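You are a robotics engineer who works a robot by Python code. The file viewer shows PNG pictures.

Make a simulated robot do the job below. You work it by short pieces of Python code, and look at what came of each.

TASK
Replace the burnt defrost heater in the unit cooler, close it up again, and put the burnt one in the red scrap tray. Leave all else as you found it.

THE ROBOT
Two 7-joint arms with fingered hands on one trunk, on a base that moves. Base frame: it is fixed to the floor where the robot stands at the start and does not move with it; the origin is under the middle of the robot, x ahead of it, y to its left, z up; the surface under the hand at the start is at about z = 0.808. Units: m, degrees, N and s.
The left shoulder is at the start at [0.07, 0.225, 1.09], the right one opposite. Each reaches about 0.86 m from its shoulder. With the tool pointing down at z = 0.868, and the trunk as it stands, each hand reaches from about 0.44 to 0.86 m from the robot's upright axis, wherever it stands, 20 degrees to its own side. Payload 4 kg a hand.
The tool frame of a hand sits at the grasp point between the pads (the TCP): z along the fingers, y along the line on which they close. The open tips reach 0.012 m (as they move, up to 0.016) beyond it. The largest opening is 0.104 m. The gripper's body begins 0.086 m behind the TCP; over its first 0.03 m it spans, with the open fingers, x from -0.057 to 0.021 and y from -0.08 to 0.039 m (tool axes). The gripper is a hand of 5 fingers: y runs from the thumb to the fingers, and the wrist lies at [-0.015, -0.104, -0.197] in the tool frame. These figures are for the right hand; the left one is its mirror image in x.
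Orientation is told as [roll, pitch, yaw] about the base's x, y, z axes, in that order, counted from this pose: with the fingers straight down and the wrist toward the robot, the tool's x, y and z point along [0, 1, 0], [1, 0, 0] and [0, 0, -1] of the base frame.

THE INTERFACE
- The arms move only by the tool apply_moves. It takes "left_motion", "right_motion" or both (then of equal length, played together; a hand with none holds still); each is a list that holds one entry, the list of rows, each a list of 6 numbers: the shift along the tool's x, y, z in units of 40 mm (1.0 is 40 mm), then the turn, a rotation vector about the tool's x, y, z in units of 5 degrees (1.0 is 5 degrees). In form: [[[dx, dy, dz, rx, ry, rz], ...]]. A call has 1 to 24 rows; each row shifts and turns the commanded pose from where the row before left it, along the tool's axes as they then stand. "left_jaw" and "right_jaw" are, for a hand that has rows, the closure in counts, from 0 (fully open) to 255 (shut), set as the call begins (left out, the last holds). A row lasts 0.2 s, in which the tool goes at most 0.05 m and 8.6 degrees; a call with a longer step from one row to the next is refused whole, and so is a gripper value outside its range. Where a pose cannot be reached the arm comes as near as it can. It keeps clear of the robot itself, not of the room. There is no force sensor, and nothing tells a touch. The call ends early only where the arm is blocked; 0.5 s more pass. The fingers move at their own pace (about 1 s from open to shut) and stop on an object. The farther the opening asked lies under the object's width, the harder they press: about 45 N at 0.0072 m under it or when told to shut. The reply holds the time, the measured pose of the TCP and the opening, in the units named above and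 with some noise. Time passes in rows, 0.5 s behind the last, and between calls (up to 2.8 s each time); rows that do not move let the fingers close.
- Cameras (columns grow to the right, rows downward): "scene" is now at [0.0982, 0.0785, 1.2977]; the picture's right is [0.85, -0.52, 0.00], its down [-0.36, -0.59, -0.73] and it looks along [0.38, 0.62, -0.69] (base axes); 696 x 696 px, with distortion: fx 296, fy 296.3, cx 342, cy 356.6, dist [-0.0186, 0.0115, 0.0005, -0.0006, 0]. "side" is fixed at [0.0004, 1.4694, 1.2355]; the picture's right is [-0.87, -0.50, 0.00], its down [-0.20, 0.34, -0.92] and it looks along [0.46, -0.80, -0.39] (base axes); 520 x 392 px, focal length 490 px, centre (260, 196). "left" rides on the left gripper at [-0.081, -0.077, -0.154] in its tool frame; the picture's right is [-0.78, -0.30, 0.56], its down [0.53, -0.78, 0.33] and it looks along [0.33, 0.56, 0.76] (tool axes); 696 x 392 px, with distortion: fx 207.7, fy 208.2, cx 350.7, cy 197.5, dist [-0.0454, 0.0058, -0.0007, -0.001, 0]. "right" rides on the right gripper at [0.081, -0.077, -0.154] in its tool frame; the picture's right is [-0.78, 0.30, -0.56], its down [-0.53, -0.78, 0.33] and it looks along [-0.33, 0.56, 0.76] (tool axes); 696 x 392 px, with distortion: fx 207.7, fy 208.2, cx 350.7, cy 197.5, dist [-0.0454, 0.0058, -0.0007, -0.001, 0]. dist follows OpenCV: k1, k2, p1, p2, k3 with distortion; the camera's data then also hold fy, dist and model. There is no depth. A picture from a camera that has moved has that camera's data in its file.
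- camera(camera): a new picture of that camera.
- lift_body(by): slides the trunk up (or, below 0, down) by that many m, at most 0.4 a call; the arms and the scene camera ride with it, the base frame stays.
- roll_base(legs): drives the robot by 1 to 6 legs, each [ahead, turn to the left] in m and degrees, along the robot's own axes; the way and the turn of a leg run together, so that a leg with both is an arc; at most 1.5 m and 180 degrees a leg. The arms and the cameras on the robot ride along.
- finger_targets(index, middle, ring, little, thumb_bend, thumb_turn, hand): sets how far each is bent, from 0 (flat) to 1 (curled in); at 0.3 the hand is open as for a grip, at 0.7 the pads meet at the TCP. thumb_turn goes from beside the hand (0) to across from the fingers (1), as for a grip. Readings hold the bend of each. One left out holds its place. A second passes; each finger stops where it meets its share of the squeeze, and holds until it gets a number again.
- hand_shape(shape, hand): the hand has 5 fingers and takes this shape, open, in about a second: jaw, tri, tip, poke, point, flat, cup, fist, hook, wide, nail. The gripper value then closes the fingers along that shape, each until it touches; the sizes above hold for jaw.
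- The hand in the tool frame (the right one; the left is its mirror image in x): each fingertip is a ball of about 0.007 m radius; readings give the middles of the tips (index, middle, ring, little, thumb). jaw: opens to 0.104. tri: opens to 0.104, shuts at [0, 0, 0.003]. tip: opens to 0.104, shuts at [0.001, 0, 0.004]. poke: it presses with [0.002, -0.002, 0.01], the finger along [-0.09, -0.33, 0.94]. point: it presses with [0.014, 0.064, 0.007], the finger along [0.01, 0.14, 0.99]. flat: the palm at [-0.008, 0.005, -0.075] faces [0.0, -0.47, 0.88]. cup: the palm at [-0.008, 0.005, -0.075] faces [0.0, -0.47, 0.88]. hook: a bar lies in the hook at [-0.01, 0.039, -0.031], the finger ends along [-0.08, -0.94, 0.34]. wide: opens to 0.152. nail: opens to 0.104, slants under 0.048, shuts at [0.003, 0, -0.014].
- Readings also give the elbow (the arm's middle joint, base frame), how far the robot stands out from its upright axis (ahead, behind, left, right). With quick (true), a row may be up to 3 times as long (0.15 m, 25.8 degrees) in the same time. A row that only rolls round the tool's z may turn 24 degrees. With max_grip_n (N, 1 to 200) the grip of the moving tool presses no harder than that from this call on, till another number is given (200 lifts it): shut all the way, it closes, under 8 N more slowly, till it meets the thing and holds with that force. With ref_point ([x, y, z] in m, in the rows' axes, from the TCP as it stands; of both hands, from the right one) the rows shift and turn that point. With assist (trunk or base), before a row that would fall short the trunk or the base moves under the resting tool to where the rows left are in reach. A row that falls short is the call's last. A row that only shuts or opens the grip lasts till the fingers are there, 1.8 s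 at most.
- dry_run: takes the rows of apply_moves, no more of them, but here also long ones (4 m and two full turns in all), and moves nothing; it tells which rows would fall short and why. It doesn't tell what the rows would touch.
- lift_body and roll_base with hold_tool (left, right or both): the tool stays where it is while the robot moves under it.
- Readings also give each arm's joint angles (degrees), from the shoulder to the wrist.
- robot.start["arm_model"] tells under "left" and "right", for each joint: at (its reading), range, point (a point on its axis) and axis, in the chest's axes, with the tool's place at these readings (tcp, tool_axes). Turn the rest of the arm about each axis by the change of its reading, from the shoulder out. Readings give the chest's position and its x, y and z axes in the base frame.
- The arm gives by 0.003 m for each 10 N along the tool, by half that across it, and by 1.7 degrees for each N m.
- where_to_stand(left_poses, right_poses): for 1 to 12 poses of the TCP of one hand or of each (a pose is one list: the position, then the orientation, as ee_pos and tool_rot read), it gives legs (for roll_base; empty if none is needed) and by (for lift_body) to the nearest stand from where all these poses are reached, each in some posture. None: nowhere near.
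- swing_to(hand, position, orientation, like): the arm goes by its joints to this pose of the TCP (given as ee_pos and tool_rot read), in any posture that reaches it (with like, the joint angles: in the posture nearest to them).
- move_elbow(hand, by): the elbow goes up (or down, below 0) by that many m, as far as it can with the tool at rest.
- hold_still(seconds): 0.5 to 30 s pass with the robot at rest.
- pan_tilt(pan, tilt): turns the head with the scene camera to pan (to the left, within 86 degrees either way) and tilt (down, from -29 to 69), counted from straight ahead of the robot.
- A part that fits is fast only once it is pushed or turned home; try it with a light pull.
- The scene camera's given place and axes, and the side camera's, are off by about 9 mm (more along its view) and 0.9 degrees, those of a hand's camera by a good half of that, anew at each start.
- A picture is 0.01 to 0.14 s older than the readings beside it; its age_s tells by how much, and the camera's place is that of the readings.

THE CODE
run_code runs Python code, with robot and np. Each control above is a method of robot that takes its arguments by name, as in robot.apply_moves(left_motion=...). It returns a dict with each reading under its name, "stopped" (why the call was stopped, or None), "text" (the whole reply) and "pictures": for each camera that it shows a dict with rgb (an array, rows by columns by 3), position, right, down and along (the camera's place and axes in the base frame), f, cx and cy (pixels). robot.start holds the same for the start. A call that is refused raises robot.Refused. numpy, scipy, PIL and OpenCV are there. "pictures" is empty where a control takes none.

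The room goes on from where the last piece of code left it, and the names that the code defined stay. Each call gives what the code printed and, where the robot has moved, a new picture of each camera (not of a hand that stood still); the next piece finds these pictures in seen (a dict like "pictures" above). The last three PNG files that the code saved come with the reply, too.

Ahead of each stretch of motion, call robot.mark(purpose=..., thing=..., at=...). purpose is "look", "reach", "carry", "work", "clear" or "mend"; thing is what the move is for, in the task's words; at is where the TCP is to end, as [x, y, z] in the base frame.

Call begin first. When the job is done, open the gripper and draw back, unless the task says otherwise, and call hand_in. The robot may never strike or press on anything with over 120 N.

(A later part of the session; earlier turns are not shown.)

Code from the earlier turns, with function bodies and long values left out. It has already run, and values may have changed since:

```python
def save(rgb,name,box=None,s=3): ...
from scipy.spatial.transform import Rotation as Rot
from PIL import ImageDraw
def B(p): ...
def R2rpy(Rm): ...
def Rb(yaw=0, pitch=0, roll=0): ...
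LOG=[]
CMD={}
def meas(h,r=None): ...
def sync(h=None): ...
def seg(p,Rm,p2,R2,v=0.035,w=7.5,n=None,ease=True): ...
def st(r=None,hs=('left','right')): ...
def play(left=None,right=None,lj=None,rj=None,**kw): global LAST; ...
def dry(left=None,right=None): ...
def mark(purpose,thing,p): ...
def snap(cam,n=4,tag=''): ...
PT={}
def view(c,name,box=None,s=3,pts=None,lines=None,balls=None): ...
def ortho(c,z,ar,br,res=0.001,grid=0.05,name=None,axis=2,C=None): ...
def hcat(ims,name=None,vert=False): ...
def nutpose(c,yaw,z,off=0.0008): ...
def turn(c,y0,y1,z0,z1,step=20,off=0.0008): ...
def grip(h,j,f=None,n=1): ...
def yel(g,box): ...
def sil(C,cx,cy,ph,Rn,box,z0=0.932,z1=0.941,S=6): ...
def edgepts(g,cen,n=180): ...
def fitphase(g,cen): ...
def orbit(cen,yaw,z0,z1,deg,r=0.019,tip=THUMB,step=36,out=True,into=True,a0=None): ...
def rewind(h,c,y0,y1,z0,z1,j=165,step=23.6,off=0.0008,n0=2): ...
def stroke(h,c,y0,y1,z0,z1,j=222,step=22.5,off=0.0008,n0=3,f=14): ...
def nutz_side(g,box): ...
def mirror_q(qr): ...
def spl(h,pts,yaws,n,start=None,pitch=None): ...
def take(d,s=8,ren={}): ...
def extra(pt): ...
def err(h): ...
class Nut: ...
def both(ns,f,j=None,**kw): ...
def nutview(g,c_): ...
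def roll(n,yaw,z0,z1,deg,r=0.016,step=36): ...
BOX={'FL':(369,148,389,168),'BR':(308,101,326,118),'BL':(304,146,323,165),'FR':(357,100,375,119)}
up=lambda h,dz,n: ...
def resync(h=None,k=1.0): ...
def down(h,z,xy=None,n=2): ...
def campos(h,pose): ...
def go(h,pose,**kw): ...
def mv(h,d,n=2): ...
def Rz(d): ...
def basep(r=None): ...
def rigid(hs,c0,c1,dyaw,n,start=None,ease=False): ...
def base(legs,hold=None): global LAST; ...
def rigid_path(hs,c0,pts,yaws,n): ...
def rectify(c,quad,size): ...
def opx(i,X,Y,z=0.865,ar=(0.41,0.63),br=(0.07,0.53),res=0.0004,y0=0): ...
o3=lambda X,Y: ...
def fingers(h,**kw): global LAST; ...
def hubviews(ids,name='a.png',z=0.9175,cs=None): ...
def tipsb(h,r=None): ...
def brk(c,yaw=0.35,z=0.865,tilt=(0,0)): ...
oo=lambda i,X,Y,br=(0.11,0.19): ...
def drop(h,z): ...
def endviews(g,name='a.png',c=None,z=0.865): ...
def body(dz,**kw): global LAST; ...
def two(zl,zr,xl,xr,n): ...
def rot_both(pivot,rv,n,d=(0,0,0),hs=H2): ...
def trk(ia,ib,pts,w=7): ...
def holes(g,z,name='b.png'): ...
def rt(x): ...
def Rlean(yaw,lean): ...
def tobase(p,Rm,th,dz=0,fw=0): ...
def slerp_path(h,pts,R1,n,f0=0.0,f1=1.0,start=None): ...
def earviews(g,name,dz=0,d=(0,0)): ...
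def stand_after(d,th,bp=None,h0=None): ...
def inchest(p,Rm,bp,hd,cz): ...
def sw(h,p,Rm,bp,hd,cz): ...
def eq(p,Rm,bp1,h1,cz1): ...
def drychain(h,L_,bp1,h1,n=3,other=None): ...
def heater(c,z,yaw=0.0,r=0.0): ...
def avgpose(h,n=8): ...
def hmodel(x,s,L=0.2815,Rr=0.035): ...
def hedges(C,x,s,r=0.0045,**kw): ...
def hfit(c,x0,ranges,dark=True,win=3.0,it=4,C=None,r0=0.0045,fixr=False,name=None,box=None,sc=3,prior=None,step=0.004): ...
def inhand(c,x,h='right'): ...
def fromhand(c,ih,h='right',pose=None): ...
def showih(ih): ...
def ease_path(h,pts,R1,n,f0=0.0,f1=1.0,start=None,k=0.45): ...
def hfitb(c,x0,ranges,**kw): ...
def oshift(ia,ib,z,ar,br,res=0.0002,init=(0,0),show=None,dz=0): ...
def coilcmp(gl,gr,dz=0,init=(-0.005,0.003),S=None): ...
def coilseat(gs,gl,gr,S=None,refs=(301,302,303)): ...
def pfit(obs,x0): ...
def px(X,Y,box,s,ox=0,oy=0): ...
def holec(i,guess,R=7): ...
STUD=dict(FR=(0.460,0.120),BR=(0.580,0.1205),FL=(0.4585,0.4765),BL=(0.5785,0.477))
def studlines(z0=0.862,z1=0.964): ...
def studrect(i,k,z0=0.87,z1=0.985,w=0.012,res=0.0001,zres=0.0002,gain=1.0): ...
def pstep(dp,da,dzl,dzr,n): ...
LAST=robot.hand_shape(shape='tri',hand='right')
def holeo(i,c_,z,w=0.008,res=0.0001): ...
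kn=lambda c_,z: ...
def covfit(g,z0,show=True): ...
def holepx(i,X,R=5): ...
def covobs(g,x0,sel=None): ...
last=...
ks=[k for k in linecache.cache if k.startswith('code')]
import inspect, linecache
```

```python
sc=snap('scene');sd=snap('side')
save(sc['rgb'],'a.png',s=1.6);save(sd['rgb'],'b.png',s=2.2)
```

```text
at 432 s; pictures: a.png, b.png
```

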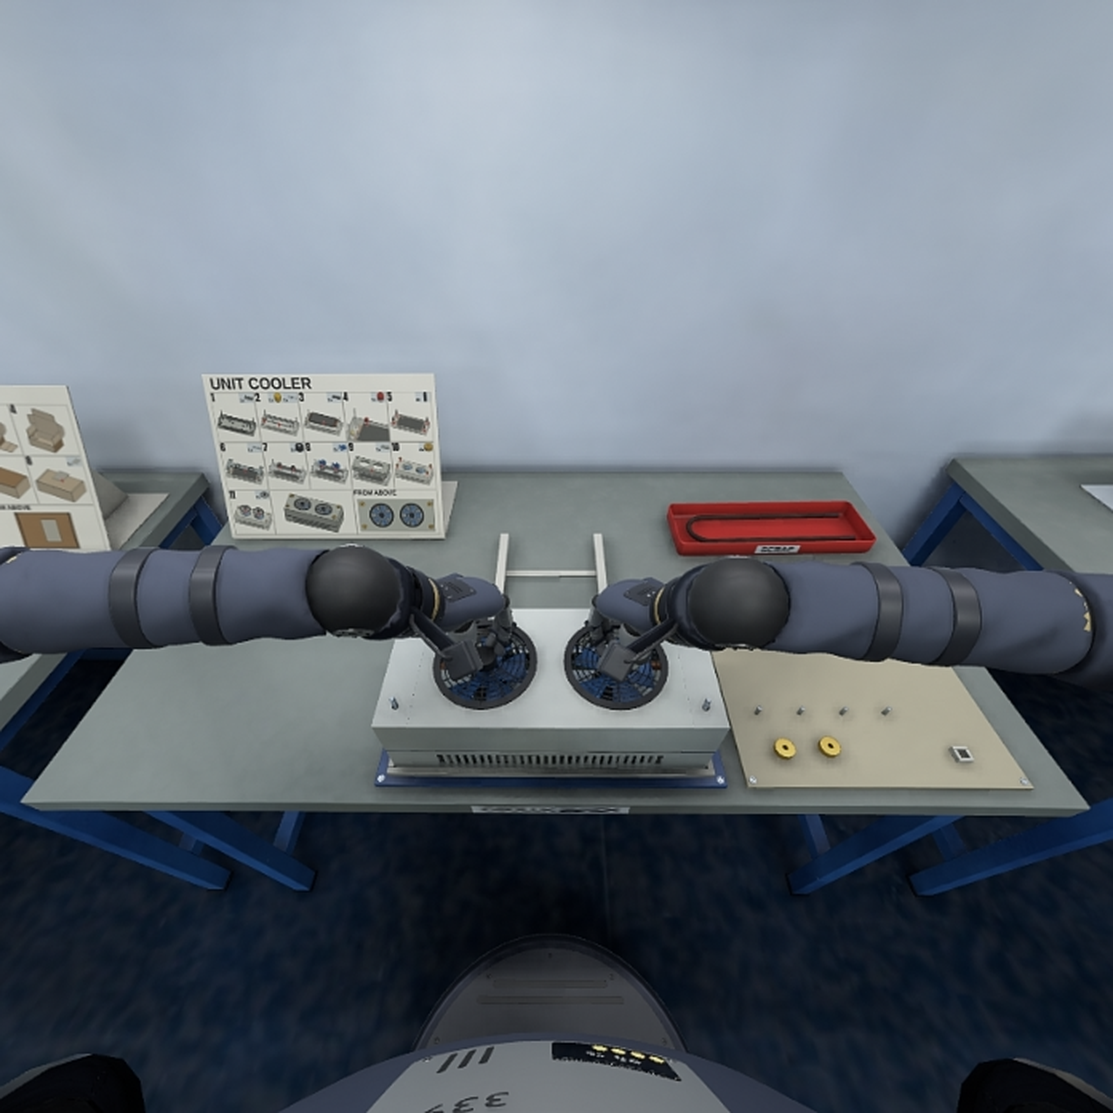

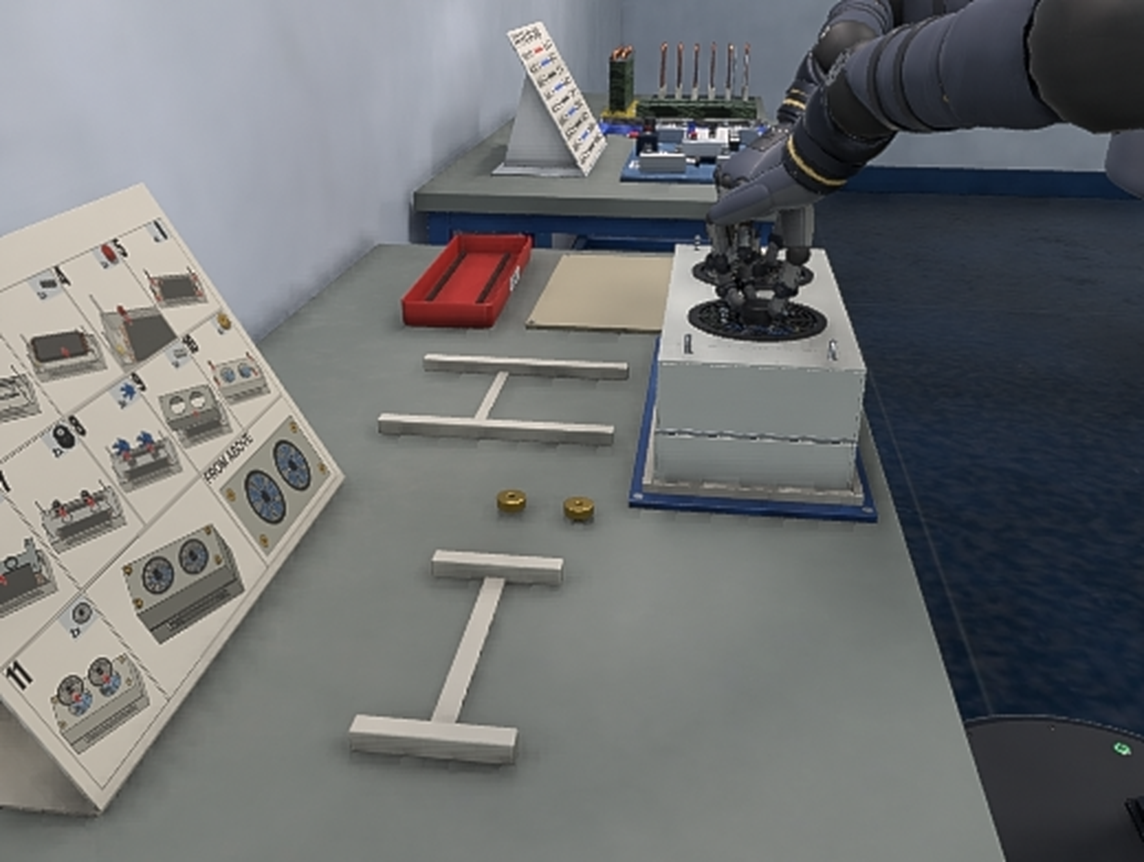

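```python
ks=sorted([k for k in linecache.cache if k.startswith('code')],key=lambda k:int(k[4:]))
for c in LOG[:135]:
    if c['cam'] in('left','right') and c['id']>45:
        h=c['cam'];p,Rm=meas(h,c['r'])
        print(c['id'],h,c['tag'],p.round(4),R2rpy(Rm).round(0),c['r'][h+'_finger_gap'],c['r'][h+'_joint angles'],B(c['r']['chest position']).round(3))
print(PT)
for h in('left','right'):print([ (j['range']) for j in robot.start['arm_model'][h]['joints']] if 'joints' in robot.start['arm_model'][h] else robot.start['arm_model'][h])
```

```text
7.8, 68.4, -121.3, 135.3, -130.3, 40.2, -138.8] [0.061 0.298 1.239]
67 right FR -195 [0.4622 0.1188 0.9431] [  0.   0. 165.] 0.0371 [91.5, 41.3, -109.6, 98.7, -56.7, 85.3, 65.5] [0.062 0.298 1.24 ]
68 right FR stroke6 [0.4581 0.1188 0.9452] [-1.  0. 42.] 0.0185 [109.8, 64.2, -135.7, 135.4, -134.4, 35.5, -131.4] [0.061 0.298 1.24 ]
70 right FR lift2 [0.4587 0.1189 0.9469] [ 0.  1. 42.] 0.0185 [108.2, 65.5, -132.8, 135.6, -132.3, 36.9, -133.4] [0.062 0.298 1.238]
72 right FR -195 [0.46   0.1187 0.942 ] [  0.  -0. 165.] 0.0374 [93.8, 40.6, -113.2, 98.5, -54.6, 83.4, 63.9] [0.059 0.298 1.241]
74 right FR stroke7 [0.4587 0.1179 0.9444] [-0.  0. 42.] 0.0165 [110.7, 64.3, -136.3, 135.4, -133.8, 35.0, -131.8] [0.061 0.3   1.24 ]
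77 right  [0.4612 0.1162 0.9438] [  0.  -0. 180.] 0.0413 [93.5, 36.9, -112.6, 98.0, -58.3, 89.9, 54.8] [0.06  0.297 1.241]
79 right  [0.4625 0.1178 0.9462] [  0.   0. 180.] 0.0414 [93.7, 37.0, -112.6, 98.2, -58.3, 89.7, 54.7] [0.061 0.298 1.242]
80 right FR stroke8 [0.4588 0.1183 0.9486] [ 0.  0. 43.] 0.016 [113.1, 63.2, -139.1, 135.3, -134.3, 33.5, -130.1] [0.061 0.298 1.242]
82 right nut over board [ 0.4629 -0.008   0.8399] [  0.   0. -25.] 0.0149 [84.3, 65.7, -130.3, 129.4, -163.5, 70.4, -63.1] [0.06  0.297 1.238]
84 right nut down [ 0.4627 -0.0077  0.8209] [  0.   0. -28.] 0.0156 [92.6, 56.1, -145.3, 126.5, -163.9, 69.1, -48.3] [0.06  0.297 1.239]
85 right nut parked [ 0.4627 -0.0075  0.8519] [  0.   0. -32.] 0.0413 [91.0, 61.2, -136.7, 130.1, -158.9, 74.5, -53.9] [0.061 0.299 1.242]
87 left to FL [0.5118 0.5602 1.0494] [ -0.  -0. -75.] 0.0387 [59.6, 70.8, -52.0, 111.0, 107.3, -72.5, -39.6] [0.06  0.299 1.238]
88 right to BR [0.5316 0.0485 1.0102] [   0.   -0. -108.] 0.0414 [107.0, 34.7, -117.8, 103.7, -85.5, 106.4, -8.4] [0.06  0.299 1.238]
89 left over FL [0.4612 0.4734 0.9636] [  0.   0. 166.] 0.0387 [84.8, 36.0, -97.2, 99.4, 112.7, -104.3, -128.7] [0.062 0.298 1.241]
90 right over BR [0.5812 0.1174 0.965 ] [  0.  -0. 165.] 0.0414 [95.1, 25.3, -116.4, 64.8, -46.7, 95.4, 47.0] [0.062 0.298 1.241]
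91 left FL start [0.4592 0.4745 0.9409] [  0.   0. 165.] 0.0389 [82.4, 35.6, -98.1, 98.7, 109.9, -103.0, -130.3] [0.061 0.298 1.241]
92 right BR start [0.5796 0.1183 0.9399] [ -0.  -0. 165.] 0.0417 [92.5, 24.3, -116.7, 63.0, -47.7, 93.8, 45.8] [0.061 0.298 1.241]
94 left FL 1 [0.4583 0.4774 0.9414] [   0.    0. -180.] 0.0404 [90.1, 38.4, -106.6, 99.1, 119.3, -92.7, -122.9] [0.062 0.299 1.235]
95 right BR 1 [0.5807 0.1199 0.9408] [  0.  -0. 180.] 0.041 [91.2, 22.3, -111.8, 63.1, -56.4, 101.3, 37.4] [0.062 0.299 1.235]
97 left FL 2 [0.459  0.4737 0.9436] [  0.   0. 180.] 0.04 [86.3, 37.7, -104.7, 97.7, 116.5, -93.0, -122.7] [0.061 0.297 1.253]
98 right BR 2 [0.5794 0.1173 0.9429] [   0.    0. -180.] 0.0413 [88.8, 22.4, -110.7, 62.4, -58.5, 100.5, 36.8] [0.061 0.297 1.253]
100 left FL 3 [0.4603 0.4746 0.9443] [  0.   0. 180.] 0.0393 [88.4, 37.9, -104.7, 98.5, 118.1, -93.7, -122.2] [0.06  0.299 1.238]
101 right BR 3 [0.5792 0.118  0.9432] [   0.    0. -180.] 0.0417 [90.7, 22.9, -111.2, 63.6, -57.2, 101.2, 37.4] [0.06  0.299 1.238]
103 left FL 4 [0.4583 0.4743 0.9453] [  0.   0. 180.] 0.0404 [89.7, 38.2, -105.2, 99.2, 119.1, -93.8, -121.9] [0.061 0.298 1.23 ]
104 right BR 4 [0.5828 0.1185 0.9455] [   0.   -0. -180.] 0.0405 [91.9, 22.5, -111.8, 63.4, -56.1, 101.7, 37.4] [0.061 0.298 1.23 ]
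106 left FL 5 [0.4581 0.4755 0.9504] [ -0.  -0. -60.] 0.0181 [93.9, 70.1, -112.6, 130.5, 76.8, -37.5, 2.8] [0.06  0.298 1.233]
107 right BR 5 [0.5811 0.121  0.951 ] [ -0.  -0. -59.] 0.0198 [105.0, 25.6, -123.9, 106.8, -108.9, 88.7, -38.2] [0.06  0.298 1.233]
109 left  [0.7236 0.5377 0.8321] [  0.  -0. -68.] 0.018 [70.8, 29.9, -93.5, 39.2, 128.6, -54.1, -77.3] [0.06  0.298 1.239]
110 right  [ 0.4637 -0.0674  0.8404] [ -0.   0. -60.] 0.0198 [84.0, 64.3, -126.2, 123.2, -146.7, 83.7, -42.4] [0.06  0.298 1.239]
111 left nutFL parked [0.7242 0.5382 0.844 ] [  0.  -0. -68.] 0.0412 [71.6, 31.2, -92.4, 41.6, 126.7, -54.5, -75.2] [0.06  0.298 1.239]
112 right nutBR parked [ 0.4629 -0.0678  0.8525] [ -0.   0. -60.] 0.0416 [84.9, 65.6, -125.2, 124.7, -145.9, 84.9, -43.8] [0.06  0.298 1.239]
114 left over BL [0.5791 0.4766 0.9613] [   0.    0. -110.] 0.0412 [85.0, 45.0, -96.2, 82.8, 124.6, -71.0, -81.7] [0.06  0.298 1.238]
118 left  [0.579  0.476  0.9438] [-0.  0.  0.] 0.0399 [73.9, 51.7, -90.4, 118.9, 39.0, -71.6, 76.2] [0.06  0.298 1.242]
120 left  [0.5777 0.4784 0.9522] [-0. -0. 35.] 0.0212 [73.8, 41.1, -87.9, 115.6, 40.1, -99.4, 107.5] [0.061 0.298 1.239]
121 left nutBL parked [0.6654 0.5444 0.8444] [ -0.  -0. -68.] 0.043 [63.8, 44.0, -80.3, 65.1, 110.4, -52.3, -62.6] [0.061 0.298 1.239]
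124 left over KL [0.5201 0.3794 0.9681] [ -0.  -0. -40.] 0.0466 [77.5, 48.3, -90.0, 124.9, 52.7, -58.3, 44.8] [0.061 0.3   1.237]
125 right over KR [0.52   0.218  0.9683] [-0.  0. 30.] 0.0453 [99.9, 42.0, -115.9, 126.8, -133.3, 53.1, -107.5] [0.061 0.3   1.237]
127 left knob gripped [0.5169 0.3767 0.9448] [ -0.  -0. -40.] 0.0262 [75.4, 47.7, -92.4, 124.0, 48.4, -56.0, 46.3] [0.061 0.299 1.236]
128 right knob gripped [0.5178 0.2191 0.9441] [-0. -1. 30.] 0.0196 [96.0, 41.7, -116.5, 125.9, -138.9, 52.6, -105.3] [0.061 0.299 1.236]
130 left knob lift [0.5171 0.3781 0.9502] [ -0.  -0. -40.] 0.0222 [75.1, 47.8, -92.4, 124.0, 48.1, -56.0, 46.3] [0.063 0.299 1.242]
131 right knob lift [0.5185 0.2193 0.9465] [ 0. -0. 30.] 0.0202 [96.1, 41.3, -117.2, 125.6, -138.9, 52.3, -105.0] [0.063 0.299 1.242]
133 left knob lift2 [0.5183 0.3775 0.9501] [ -0.  -0. -40.] 0.0222 [75.2, 47.8, -92.4, 123.9, 48.4, -55.9, 46.1] [0.062 0.299 1.242]
134 right knob lift2 [0.519  0.2206 0.9485] [-0. -0. 30.] 0.0202 [96.3, 41.2, -117.0, 125.6, -138.5, 52.4, -105.1] [0.062 0.299 1.242]
{'bBL': array([0.7871, 0.0396, 0.8083]), 'bFL': array([0.4229, 0.0389, 0.8084]), 'p1': array([0.5151, 0.0072, 0.8224]), 'p4': array([ 0.5155, -0.1731,  0.8223]), 'pBL': array([0.6167, 0.5156, 0.8084]), 'pBR': array([0.6172, 0.0805, 0.8084]), 'pFL': array([0.4219, 0.515 , 0.8084]), 'pFR': array([0.4229, 0.08  , 0.8083]), 'sBL': array([0.579 , 0.4764, 0.941 ]), 'sBR': array([0.5798, 0.1195, 0.9411]), 'sFL': array([0.4589, 0.4759, 0.941 ]), 'sFR': array([0.4594, 0.1193, 0.9409]), 'p2': array([ 0.5153, -0.053 ,  0.8223]), 'p3': array([ 0.5154, -0.1132,  0.8223]), 'bFR': array([ 0.4235, -0.3061,  0.8084]), 'bBR': array([ 0.7896, -0.3058,  0.8084]), 'nFL': array([0.4591, 0.4752, 0.941 ]), 'nBL': array([0.5788, 0.476 , 0.9412]), 'nBR':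 array([0.5811, 0.1191, 0.941 ])}
{'at': [67.01, 117.94, -37.94, 143.46, 101.21, -68.2, 35.45], 'range': [[-66.0, 170.0], [-23.0, 147.0], [-147.0, 147.0], [2.0, 144.0], [-164.0, 164.0], [-115.0, 115.0], [-172.0, 172.0]], 'point': [[0.0699, 0.1548, 0.0001], [0.0699, 0.2248, 0.0001], [0.0272, 0.3122, 0.0183], [-0.0563, 0.5221, 0.0708], [0.0336, 0.4838, 0.097], [0.2081, 0.3704, 0.1306], [0.2412, 0.3704, 0.0866]], 'axis': [[0.0, -1.0, -0.0002], [0.3905, -0.0002, 0.9206], [0.4314, -0.8834, -0.1832], [0.4014, 0.3698, -0.838], [-0.8277, 0.5382, -0.1589], [-0.4628, -0.8148, -0.3492], [-0.6022, -0.0001, 0.7984]], 'slides': [False, False, False, False, False, False, False], 'tcp': [0.3126, 0.3554, -0.0666], 'tool_axes': [[-0.0003, 1.0, -0.0001], [1.0, 0.0003, 0.0004], [0.0004, -0.0001, -1.0]]}
{'at': [106.72, 7.06, -93.52, 112.59, -110.87, 92.27, -74.27], 'range': [[-66.0, 170.0], [-23.0, 147.0], [-147.0, 147.0], [2.0, 144.0], [-164.0, 164.0], [-115.0, 115.0], [-172.0, 172.0]], 'point': [[0.0699, -0.1552, 0.0], [0.0699, -0.2252, 0.0], [0.164, -0.2374, 0.0283], [0.3862, -0.246, 0.0938], [0.381, -0.1453, 0.0859], [0.3304, 0.0575, 0.0583], [0.3635, 0.0575, 0.0143]], 'axis': [[0.0, -1.0, -0.0002], [0.2878, 0.0002, -0.9577], [0.9504, -0.123, 0.2856], [-0.2801, 0.0607, 0.9581], [-0.2402, 0.9618, -0.1312], [-0.7687, -0.271, -0.5794], [0.6019, 0.0001, -0.7986]], 'slides': [False, False, False, False, False, False, False], 'tcp': [0.4348, 0.0725, -0.139], 'tool_axes': [[0.0, 1.0, 0.0002], [1.0, 0.0, 0.0], [0.0, 0.0002, -1.0]]}
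at 432 s; pictures: none, as the robot has not moved
```

```python
sc=snap('scene',10);sd=snap('side',10)
print([(g['id'],g['cam'],g['tag']) for g in LOG[118:124]])
hcat([hcat([ortho(LOG[123],0.822,(0.43,0.53),(-0.10,0.03),res=0.00025,grid=0.02),ortho(sc,0.822,(0.43,0.53),(-0.10,0.03),res=0.00025,grid=0.02)]),
      hcat([ortho(LOG[122],0.814,(0.64,0.76),(0.48,0.61),res=0.00025,grid=0.02),ortho(sd,0.814,(0.64,0.76),(0.48,0.61),res=0.00025,grid=0.02)])],'a.png',vert=True)
ims=[]
for i in(106,107,120,80,109,110):
    g=LOG[i];p,Rm=meas(g['cam'],g['r'])
    ims.append(view(g,None,(300,180,410,290),4.5,pts=[p]))
hcat([hcat(ims[:3]),hcat(ims[3:])],'b.png',vert=True)
```

```text
[(118, 'left', ''), (119, 'side', ''), (120, 'left', ''), (121, 'left', 'nutBL parked'), (122, 'side', 'nuts parked'), (123, 'scene', 'nuts off')]
at 432 s; pictures: a.png, b.png
```

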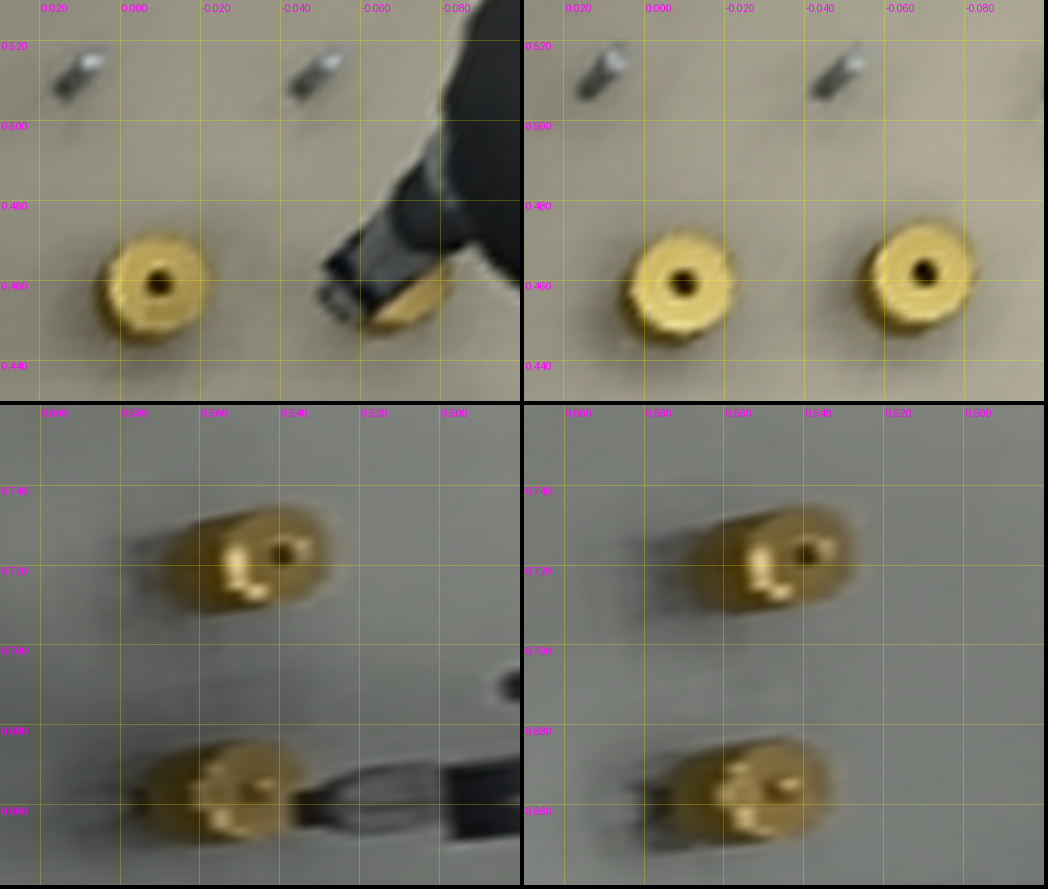

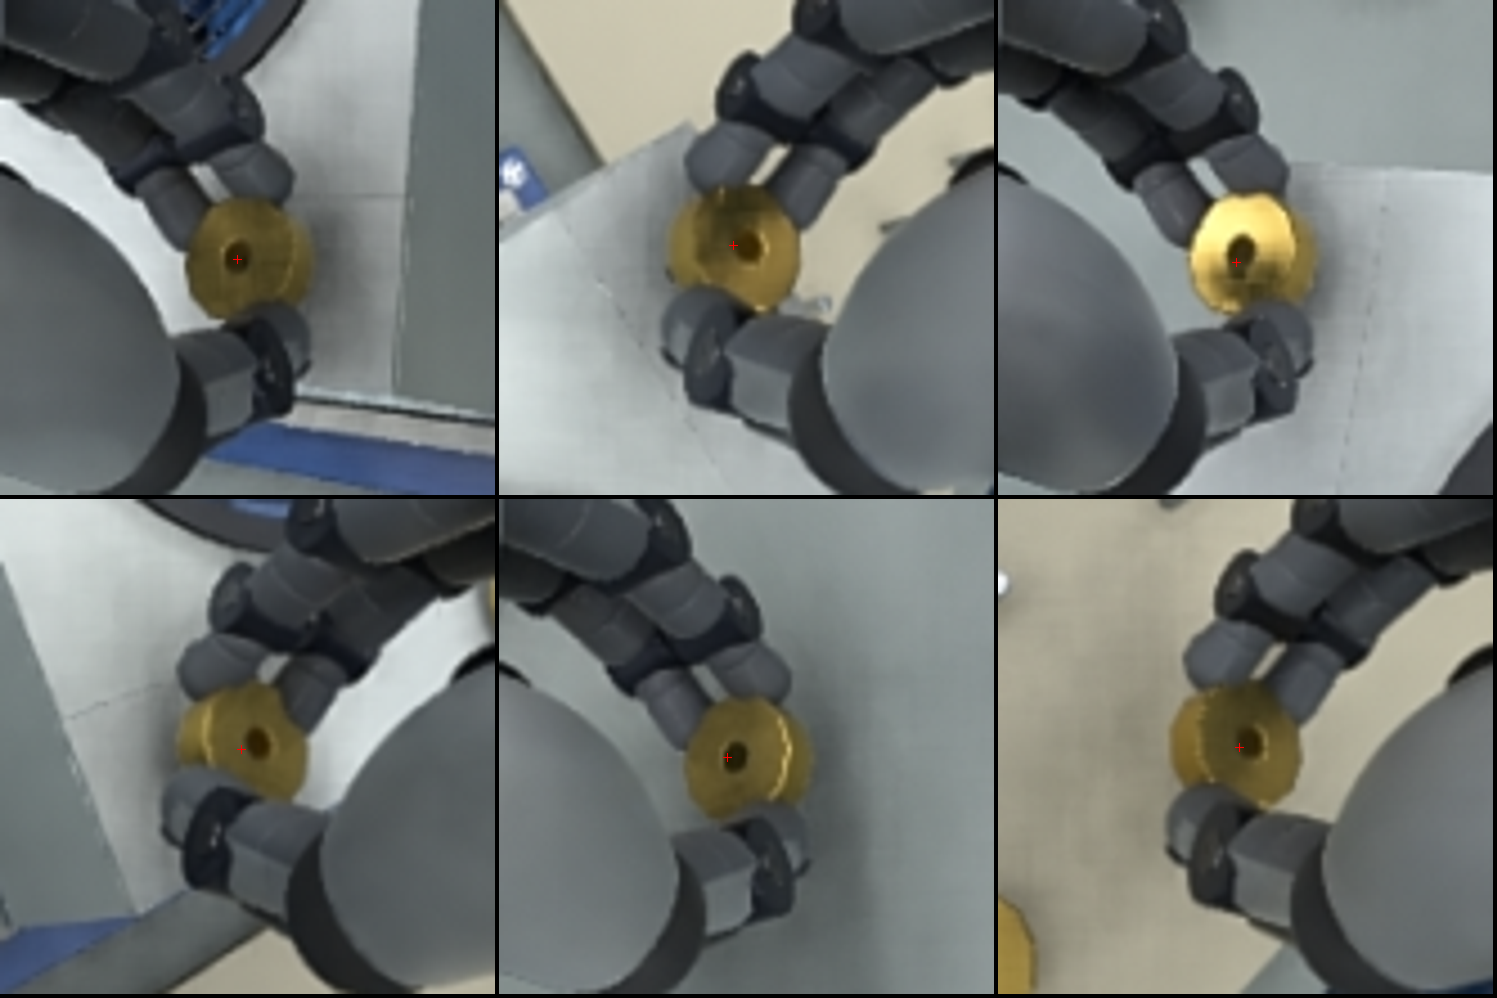

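```python
NP={'FR':np.array([0.4595,-0.0098,0.822]),'BR':np.array([0.462,-0.070,0.822]),'FL':np.array([0.7228,0.5398,0.814]),'BL':np.array([0.6640,0.546,0.814])}
pl,Rl=meas('left');pr,Rr=meas('right')
sl=(np.r_[pl[:2],0.947],Rb(-39));sr=(np.r_[pr[:2],0.9465],Rb(31.5))
l1=ease_path('left',[(0.521,0.379,0.972),(0.58,0.45,1.0),(0.68,0.532,0.955),NP['FL']+[-0.003,0,0.06],NP['FL']+[0,0,0.022]],Rb(-68),15,f0=0.1,f1=0.9,start=sl)
r1=ease_path('right',[(0.518,0.219,0.972),(0.50,0.10,1.0),(0.47,-0.04,0.94),NP['BR']+[0.001,0.003,0.06],NP['BR']+[0,0,0.022]],Rb(-60),15,f0=0.03,f1=0.97,start=sr)
def steps(ps,s0):
    q=[s0]+list(ps);return max(np.linalg.norm(a[0]-b[0]) for a,b in zip(q,q[1:])).round(4),max(np.degrees(Rot.from_matrix(a[1].T@b[1]).magnitude()) for a,b in zip(q,q[1:])).round(1)
print(steps(l1,sl),steps(r1,sr))
dry(left=l1+[nutpose(NP['FL'],-68,0.8135)],right=r1+[nutpose(NP['BR'],-60,0.8215)])
S3={k:np.r_[v,0.945] for k,v in STUD.items()}
dry(left=[l1[i] for i in(3,7,11,14)]+[(np.array([0.68,0.535,0.96]),Rb(-50)),(np.array([0.55,0.50,0.99]),Rb(0))]+[nutpose(S3['FL'],y,0.945) for y in(40,10,-20,-50,-80,-110,-140,-170,-195,-215)],
    right=[r1[i] for i in(3,7,11,14)]+[(np.array([0.48,-0.04,0.93]),Rb(-40)),(np.array([0.56,0.07,0.985]),Rb(0))]+[nutpose(S3['BR'],y,0.945) for y in(40,10,-20,-50,-80,-110,-140,-170,-195,-215)]);
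```

```text
(np.float64(0.0358), np.float64(3.0)) (np.float64(0.0381), np.float64(8.1))
every row is in reach
left fingertips at the last pose, as now bent (base frame): [[0.462, 0.761, 0.81], [0.474, 0.773, 0.809], [0.471, 0.8, 0.88], [0.48, 0.808, 0.883], [0.443, 0.793, 0.811]]
right fingertips at the last pose, as now bent (base frame): [[0.471, 0.113, 0.813], [0.462, 0.099, 0.813], [0.434, 0.098, 0.882], [0.425, 0.089, 0.886], [0.439, 0.127, 0.814]]
every row is in reach
left fingertips at the last pose, as now bent (base frame): [[0.226, 0.629, 0.942], [0.221, 0.613, 0.942], [0.24, 0.591, 1.012], [0.237, 0.58, 1.016], [0.259, 0.613, 0.943]]
right fingertips at the last pose, as now bent (base frame): [[0.471, 0.33, 0.939], [0.473, 0.347, 0.939], [0.498, 0.358, 1.009], [0.503, 0.369, 1.013], [0.506, 0.33, 0.939]]
at 432 s; pictures: scene, side
```

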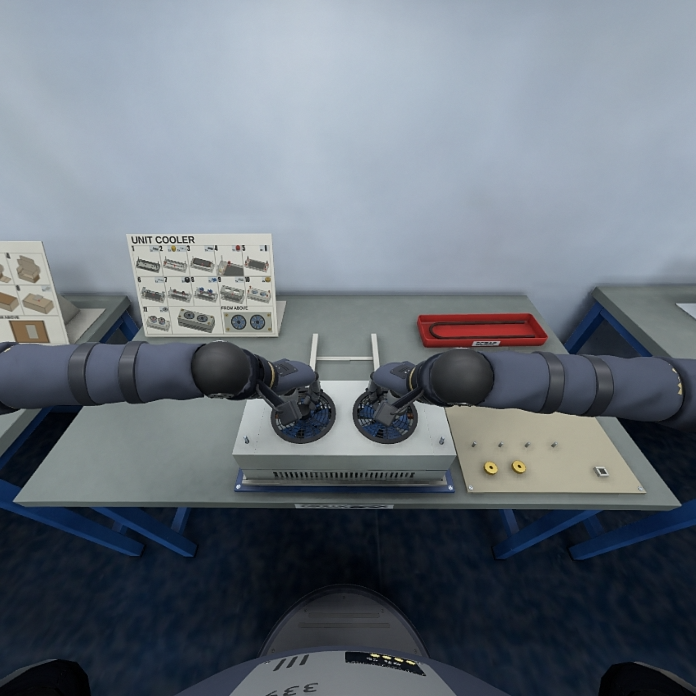

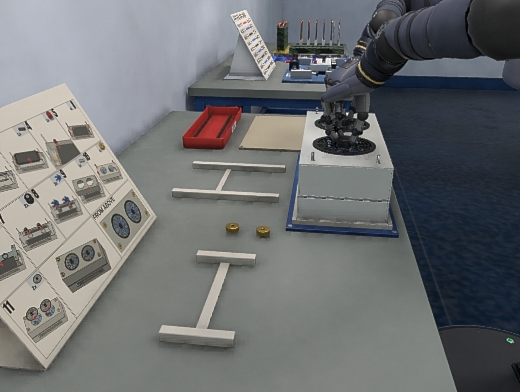

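```python
mark('clear','cover',(0.5188,0.221,0.955))
sl2=(np.array([0.5188,0.378,0.953]),Rb(-39));sr2=(np.array([0.519,0.2205,0.953]),Rb(31.5))
play(left=[sl,sl,sl2],right=[sr,sr,sr2],lj=150,rj=150);st()
l1=ease_path('left',[(0.524,0.382,0.976),(0.58,0.45,1.0),(0.68,0.532,0.955),NP['FL']+[-0.003,0,0.06],NP['FL']+[0,0,0.022]],Rb(-68),15,f0=0.1,f1=0.9)
r1=ease_path('right',[(0.518,0.215,0.976),(0.50,0.10,1.0),(0.47,-0.04,0.94),NP['BR']+[0.001,0.003,0.06],NP['BR']+[0,0,0.022]],Rb(-60),15,f0=0.01,f1=0.99)
print(steps(l1,CMD['left']),steps(r1,CMD['right']))
if min(LAST['left_finger_gap'],LAST['right_finger_gap'])>0.036:
    mark('reach','back right and front left cover nuts',NP['BR'])
    play(left=l1,right=r1);st()
    gl=snap('left',8,'over nut FL');gr=snap('right',8,'over nut BR')
    def nv(g,c_,z=None,w=0.022,res=0.0001):
        im=ortho(g,c_[2] if z is None else z,(c_[0]-w,c_[0]+w),(c_[1]-w,c_[1]+w),res=res,grid=0);d=ImageDraw.Draw(im,'RGBA');m=w/res
        for r in(0.003,0.013): d.ellipse([m-r/res,m-r/res,m+r/res,m+r/res],outline=(255,0,0,160))
        return im
    hcat([nv(gl,NP['FL']),nv(gr,NP['BR'])],'a.png')
```

```text
left p [0.5202 0.3784 0.9528] rpy [  0.1   0.2 -38.9] err mm [ 1.4  0.4 -0.2] deg [0.2 0.1 0.1] gap 0.0413 q [87.7, 46.5, -100.8, 124.2, 53.5, -54.1, 50.7]
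right p [0.5204 0.2196 0.9507] rpy [ 0.2 -0.6 31.4] err mm [ 1.4 -0.9 -2.3] deg [ 0.5 -0.4 -0.1] gap 0.0437 q [79.9, 46.3, -93.2, 126.4, -133.1, 63.1, -121.5]
t 433.5 stopped None chest [0.0595 0.2967 1.2173] base [-0.0614, 0.2967, 23.0]
(np.float64(0.0352), np.float64(3.0)) (np.float64(0.0366), np.float64(7.8))
left p [0.723  0.5411 0.8361] rpy [ -0.3   0.2 -67.9] err mm [0.2 1.3 0.1] deg [0.1 0.4 0.1] gap 0.0413 q [70.5, 31.2, -85.4, 41.9, 119.5, -57.9, -72.8]
right p [ 0.4616 -0.0699  0.8386] rpy [  0.6   0.5 -59.9] err mm [-0.4  0.1 -5.4] deg [ 0.7 -0.3  0.1] gap 0.0437 q [62.9, 70.6, -98.5, 125.7, -149.6, 89.5, -52.2]
t 437.0 stopped None chest [0.0595 0.2965 1.2177] base [-0.0614, 0.2967, 23.0]
at 437 s; pictures: scene, right, left, side, a.png
```

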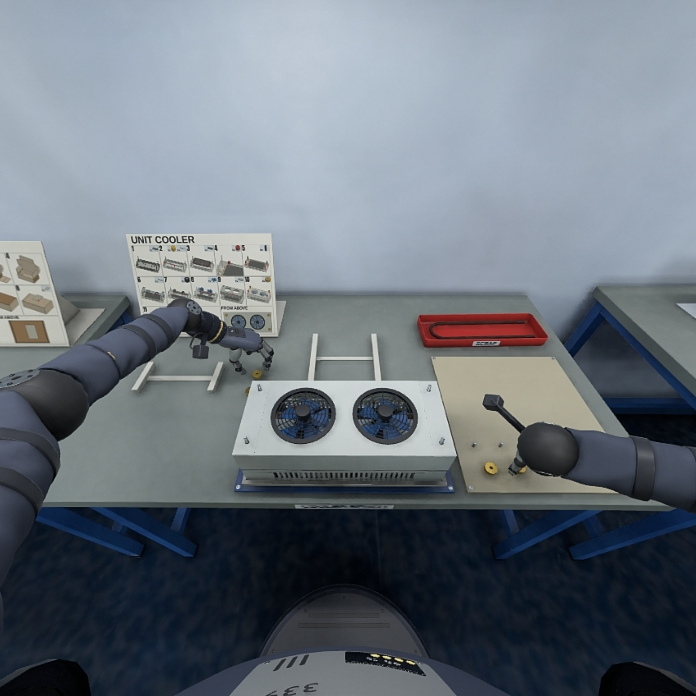

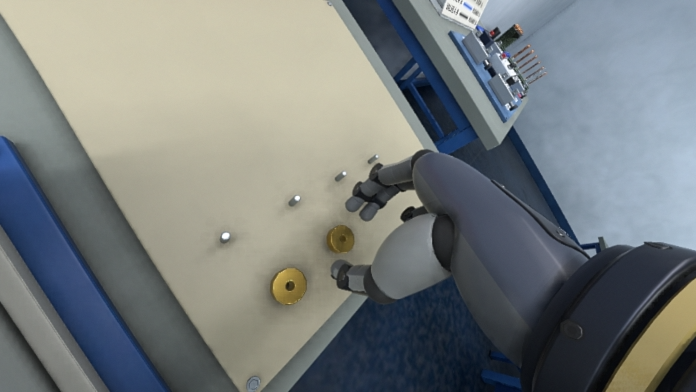

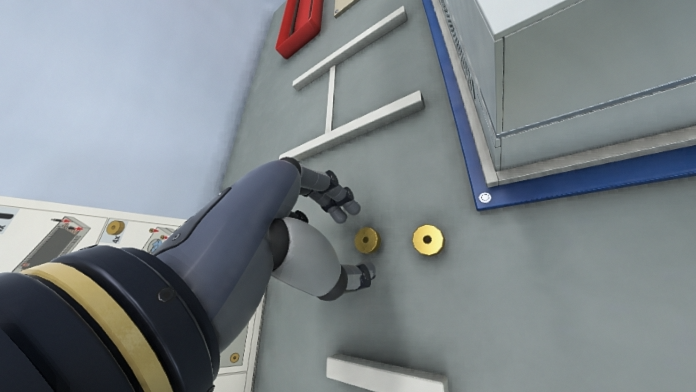

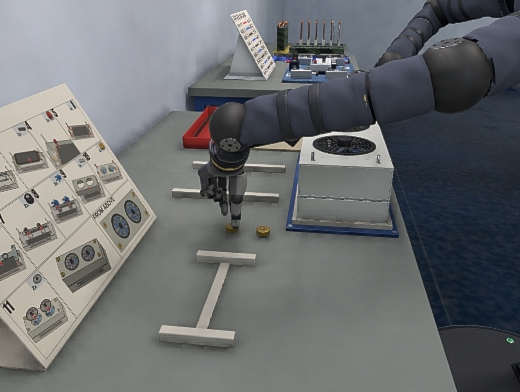

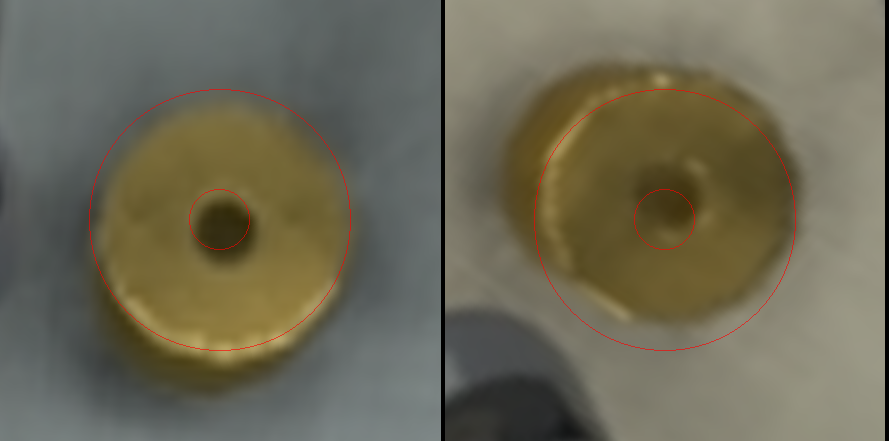

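```python
ortho(gr,0.8222,(0.43,0.54),(-0.13,0.03),res=0.00015,grid=0.01,name='a.png')
ps=np.array([meas('right',robot.camera(camera='right'))[0] for i in range(10)]) if False else None
r=robot.camera(camera='right');print([k for k in r.keys()][:40])
print(tipsb('right'),tipsb('left'))
```

```text
['stopped', 'text', 'taken', 'pictures']
[[ 0.4829 -0.0892  0.8342]
 [ 0.4679 -0.0979  0.8345]
 [ 0.4362 -0.0774  0.8936]
 [ 0.4262 -0.082   0.9006]
 [ 0.4465 -0.0443  0.8358]] [[0.7252 0.5105 0.8316]
 [0.7406 0.5176 0.8312]
 [0.7437 0.5562 0.8916]
 [0.7533 0.5623 0.8971]
 [0.7115 0.5687 0.8331]]
at 437 s; pictures: a.png
```

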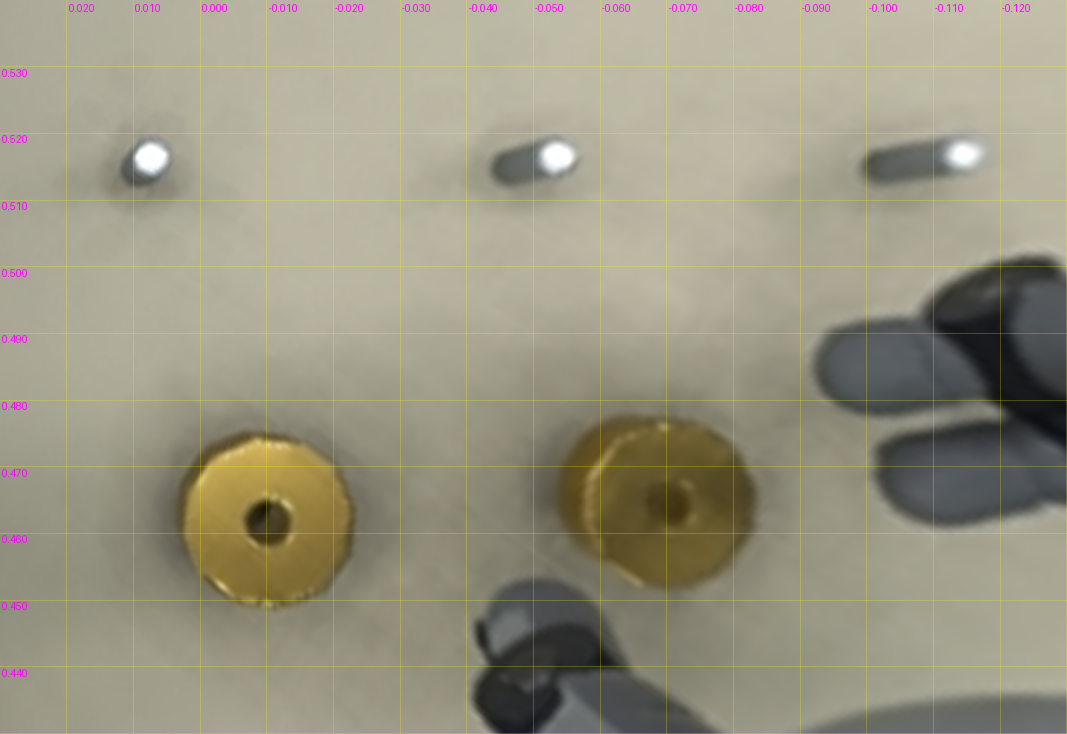

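```python
def fixR(h,rv): CMD[h]=(CMD[h][0],Rot.from_rotvec(rv,degrees=True).as_matrix()@CMD[h][1])
fixR('right',[0.6,-0.33,0.05]);fixR('left',[0.12,0.15,0.08])
resync('right',0.95);resync('left',0.8)
NP['FL'][:2]=(0.7218,0.5393);NP['BR'][:2]=(0.4640,-0.0701)
NP['FR'][:2]=(0.4612,-0.0102)
def dn(h,pose,n=3):
    ps=seg(*CMD[h],pose[0]+[0,0,0.004],pose[1],n=n-1);return ps+[pose]
play(left=dn('left',nutpose(NP['FL'],-68,0.8140)),right=dn('right',nutpose(NP['BR'],-60,0.8225)));st()
gl=snap('left',6,'at nut FL');gr=snap('right',6,'at nut BR')
print(tipsb('right')[[0,1,4]],tipsb('left')[[0,1,4]])
hcat([nv(gl,NP['FL']),nv(gr,NP['BR'])],'a.png')
```

```text
left p [0.7206 0.5405 0.8144] rpy [ -0.2   0.2 -67.9] err mm [-0.9  0.5  0.4] deg [0.1 0.3 0.1] gap 0.0413 q [68.2, 29.5, -84.2, 38.6, 119.5, -57.4, -75.5]
right p [ 0.4636 -0.0693  0.8226] rpy [ -0.1   0.2 -60.3] err mm [-0.   0.1  0.1] deg [ 0.1  0.2 -0.3] gap 0.0437 q [61.4, 68.5, -99.0, 123.1, -150.6, 89.2, -51.2]
t 438.1 stopped None chest [0.0594 0.2966 1.2177] base [-0.0614, 0.2967, 23.0]
[[ 0.4847 -0.0887  0.8182]
 [ 0.4697 -0.0973  0.8187]
 [ 0.4487 -0.0436  0.8196]] [[0.7228 0.5099 0.8099]
 [0.7382 0.517  0.8095]
 [0.7091 0.5681 0.8114]]
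at 438 s; pictures: scene, right, left, side, a.png
```

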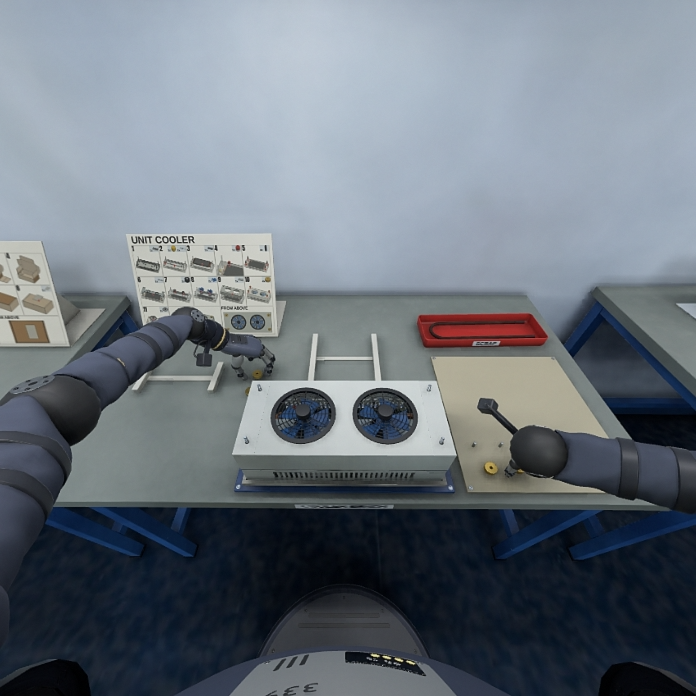

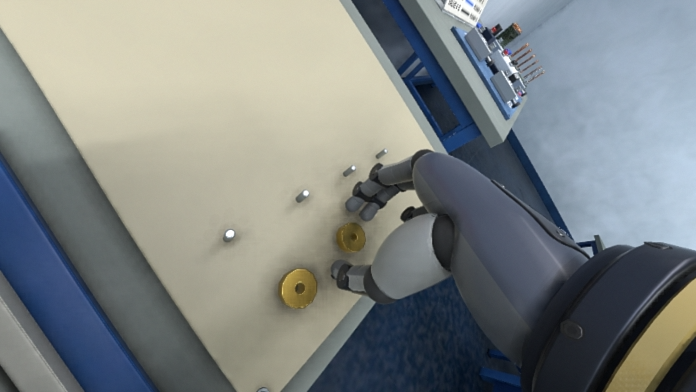

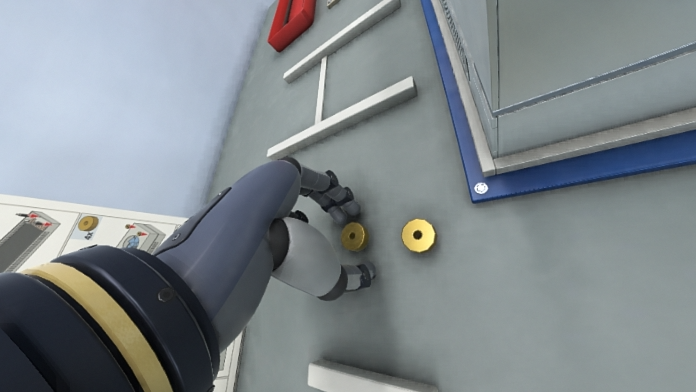

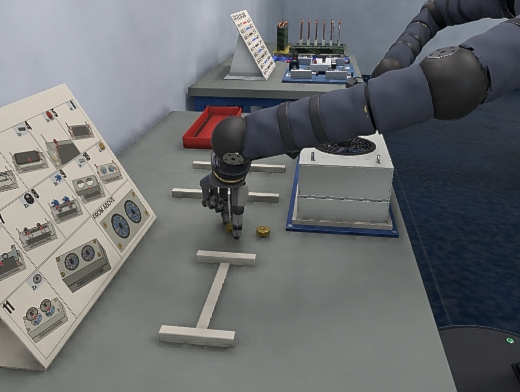

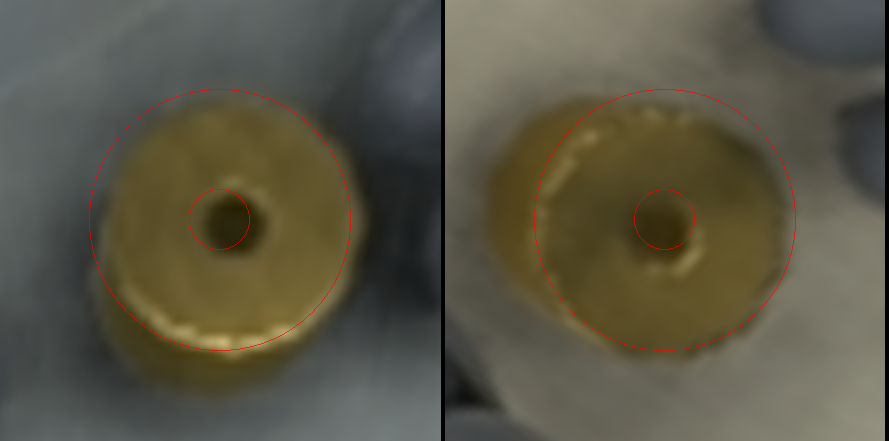

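```python
pl_=(CMD['left'][0]+[0.0003,-0.0010,-0.0012],CMD['left'][1]);pr_=(CMD['right'][0]+[-0.0005,0,-0.001],CMD['right'][1])
play(left=[pl_]*5,right=[pr_]*5,lj=220,rj=220,max_grip_n=12);st()
print(LAST['left_fingertips'],LAST['right_fingertips'])
gl=snap('left',6,'grip nut FL');gr=snap('right',6,'grip nut BR')
hcat([view(gl,None,(305,190,405,290),6,pts=[meas('left')[0]]),view(gr,None,(305,190,405,290),6,pts=[meas('right')[0]])],'a.png')
```

```text
left p [0.721  0.5386 0.8117] rpy [ -0.2   0.3 -67.9] err mm [-0.8 -0.5 -1.1] deg [0.2 0.3 0.1] gap 0.0182 q [68.1, 29.2, -84.1, 38.3, 119.5, -57.3, -75.6]
right p [ 0.4632 -0.0691  0.8217] rpy [ -0.1   0.2 -60.3] err mm [0.1 0.3 0.2] deg [ 0.1  0.2 -0.3] gap 0.0198 q [61.2, 68.5, -99.1, 123.2, -150.8, 89.1, -51.1]
t 439.6 stopped None chest [0.0595 0.2966 1.2177] base [-0.0614, 0.2967, 23.0]
[[-0.0078, 0.0136, 0.004], [0.0089, 0.0159, 0.0039], [0.025, -0.0065, -0.0621], [0.0362, -0.0074, -0.0673], [0.0002, -0.0177, 0.0022]] [[0.0086, 0.0148, 0.0042], [-0.0083, 0.0166, 0.0042], [-0.0237, -0.0067, -0.0616], [-0.0362, -0.0071, -0.068], [-0.0005, -0.0169, 0.0028]]
at 440 s; pictures: scene, right, left, side, a.png
```

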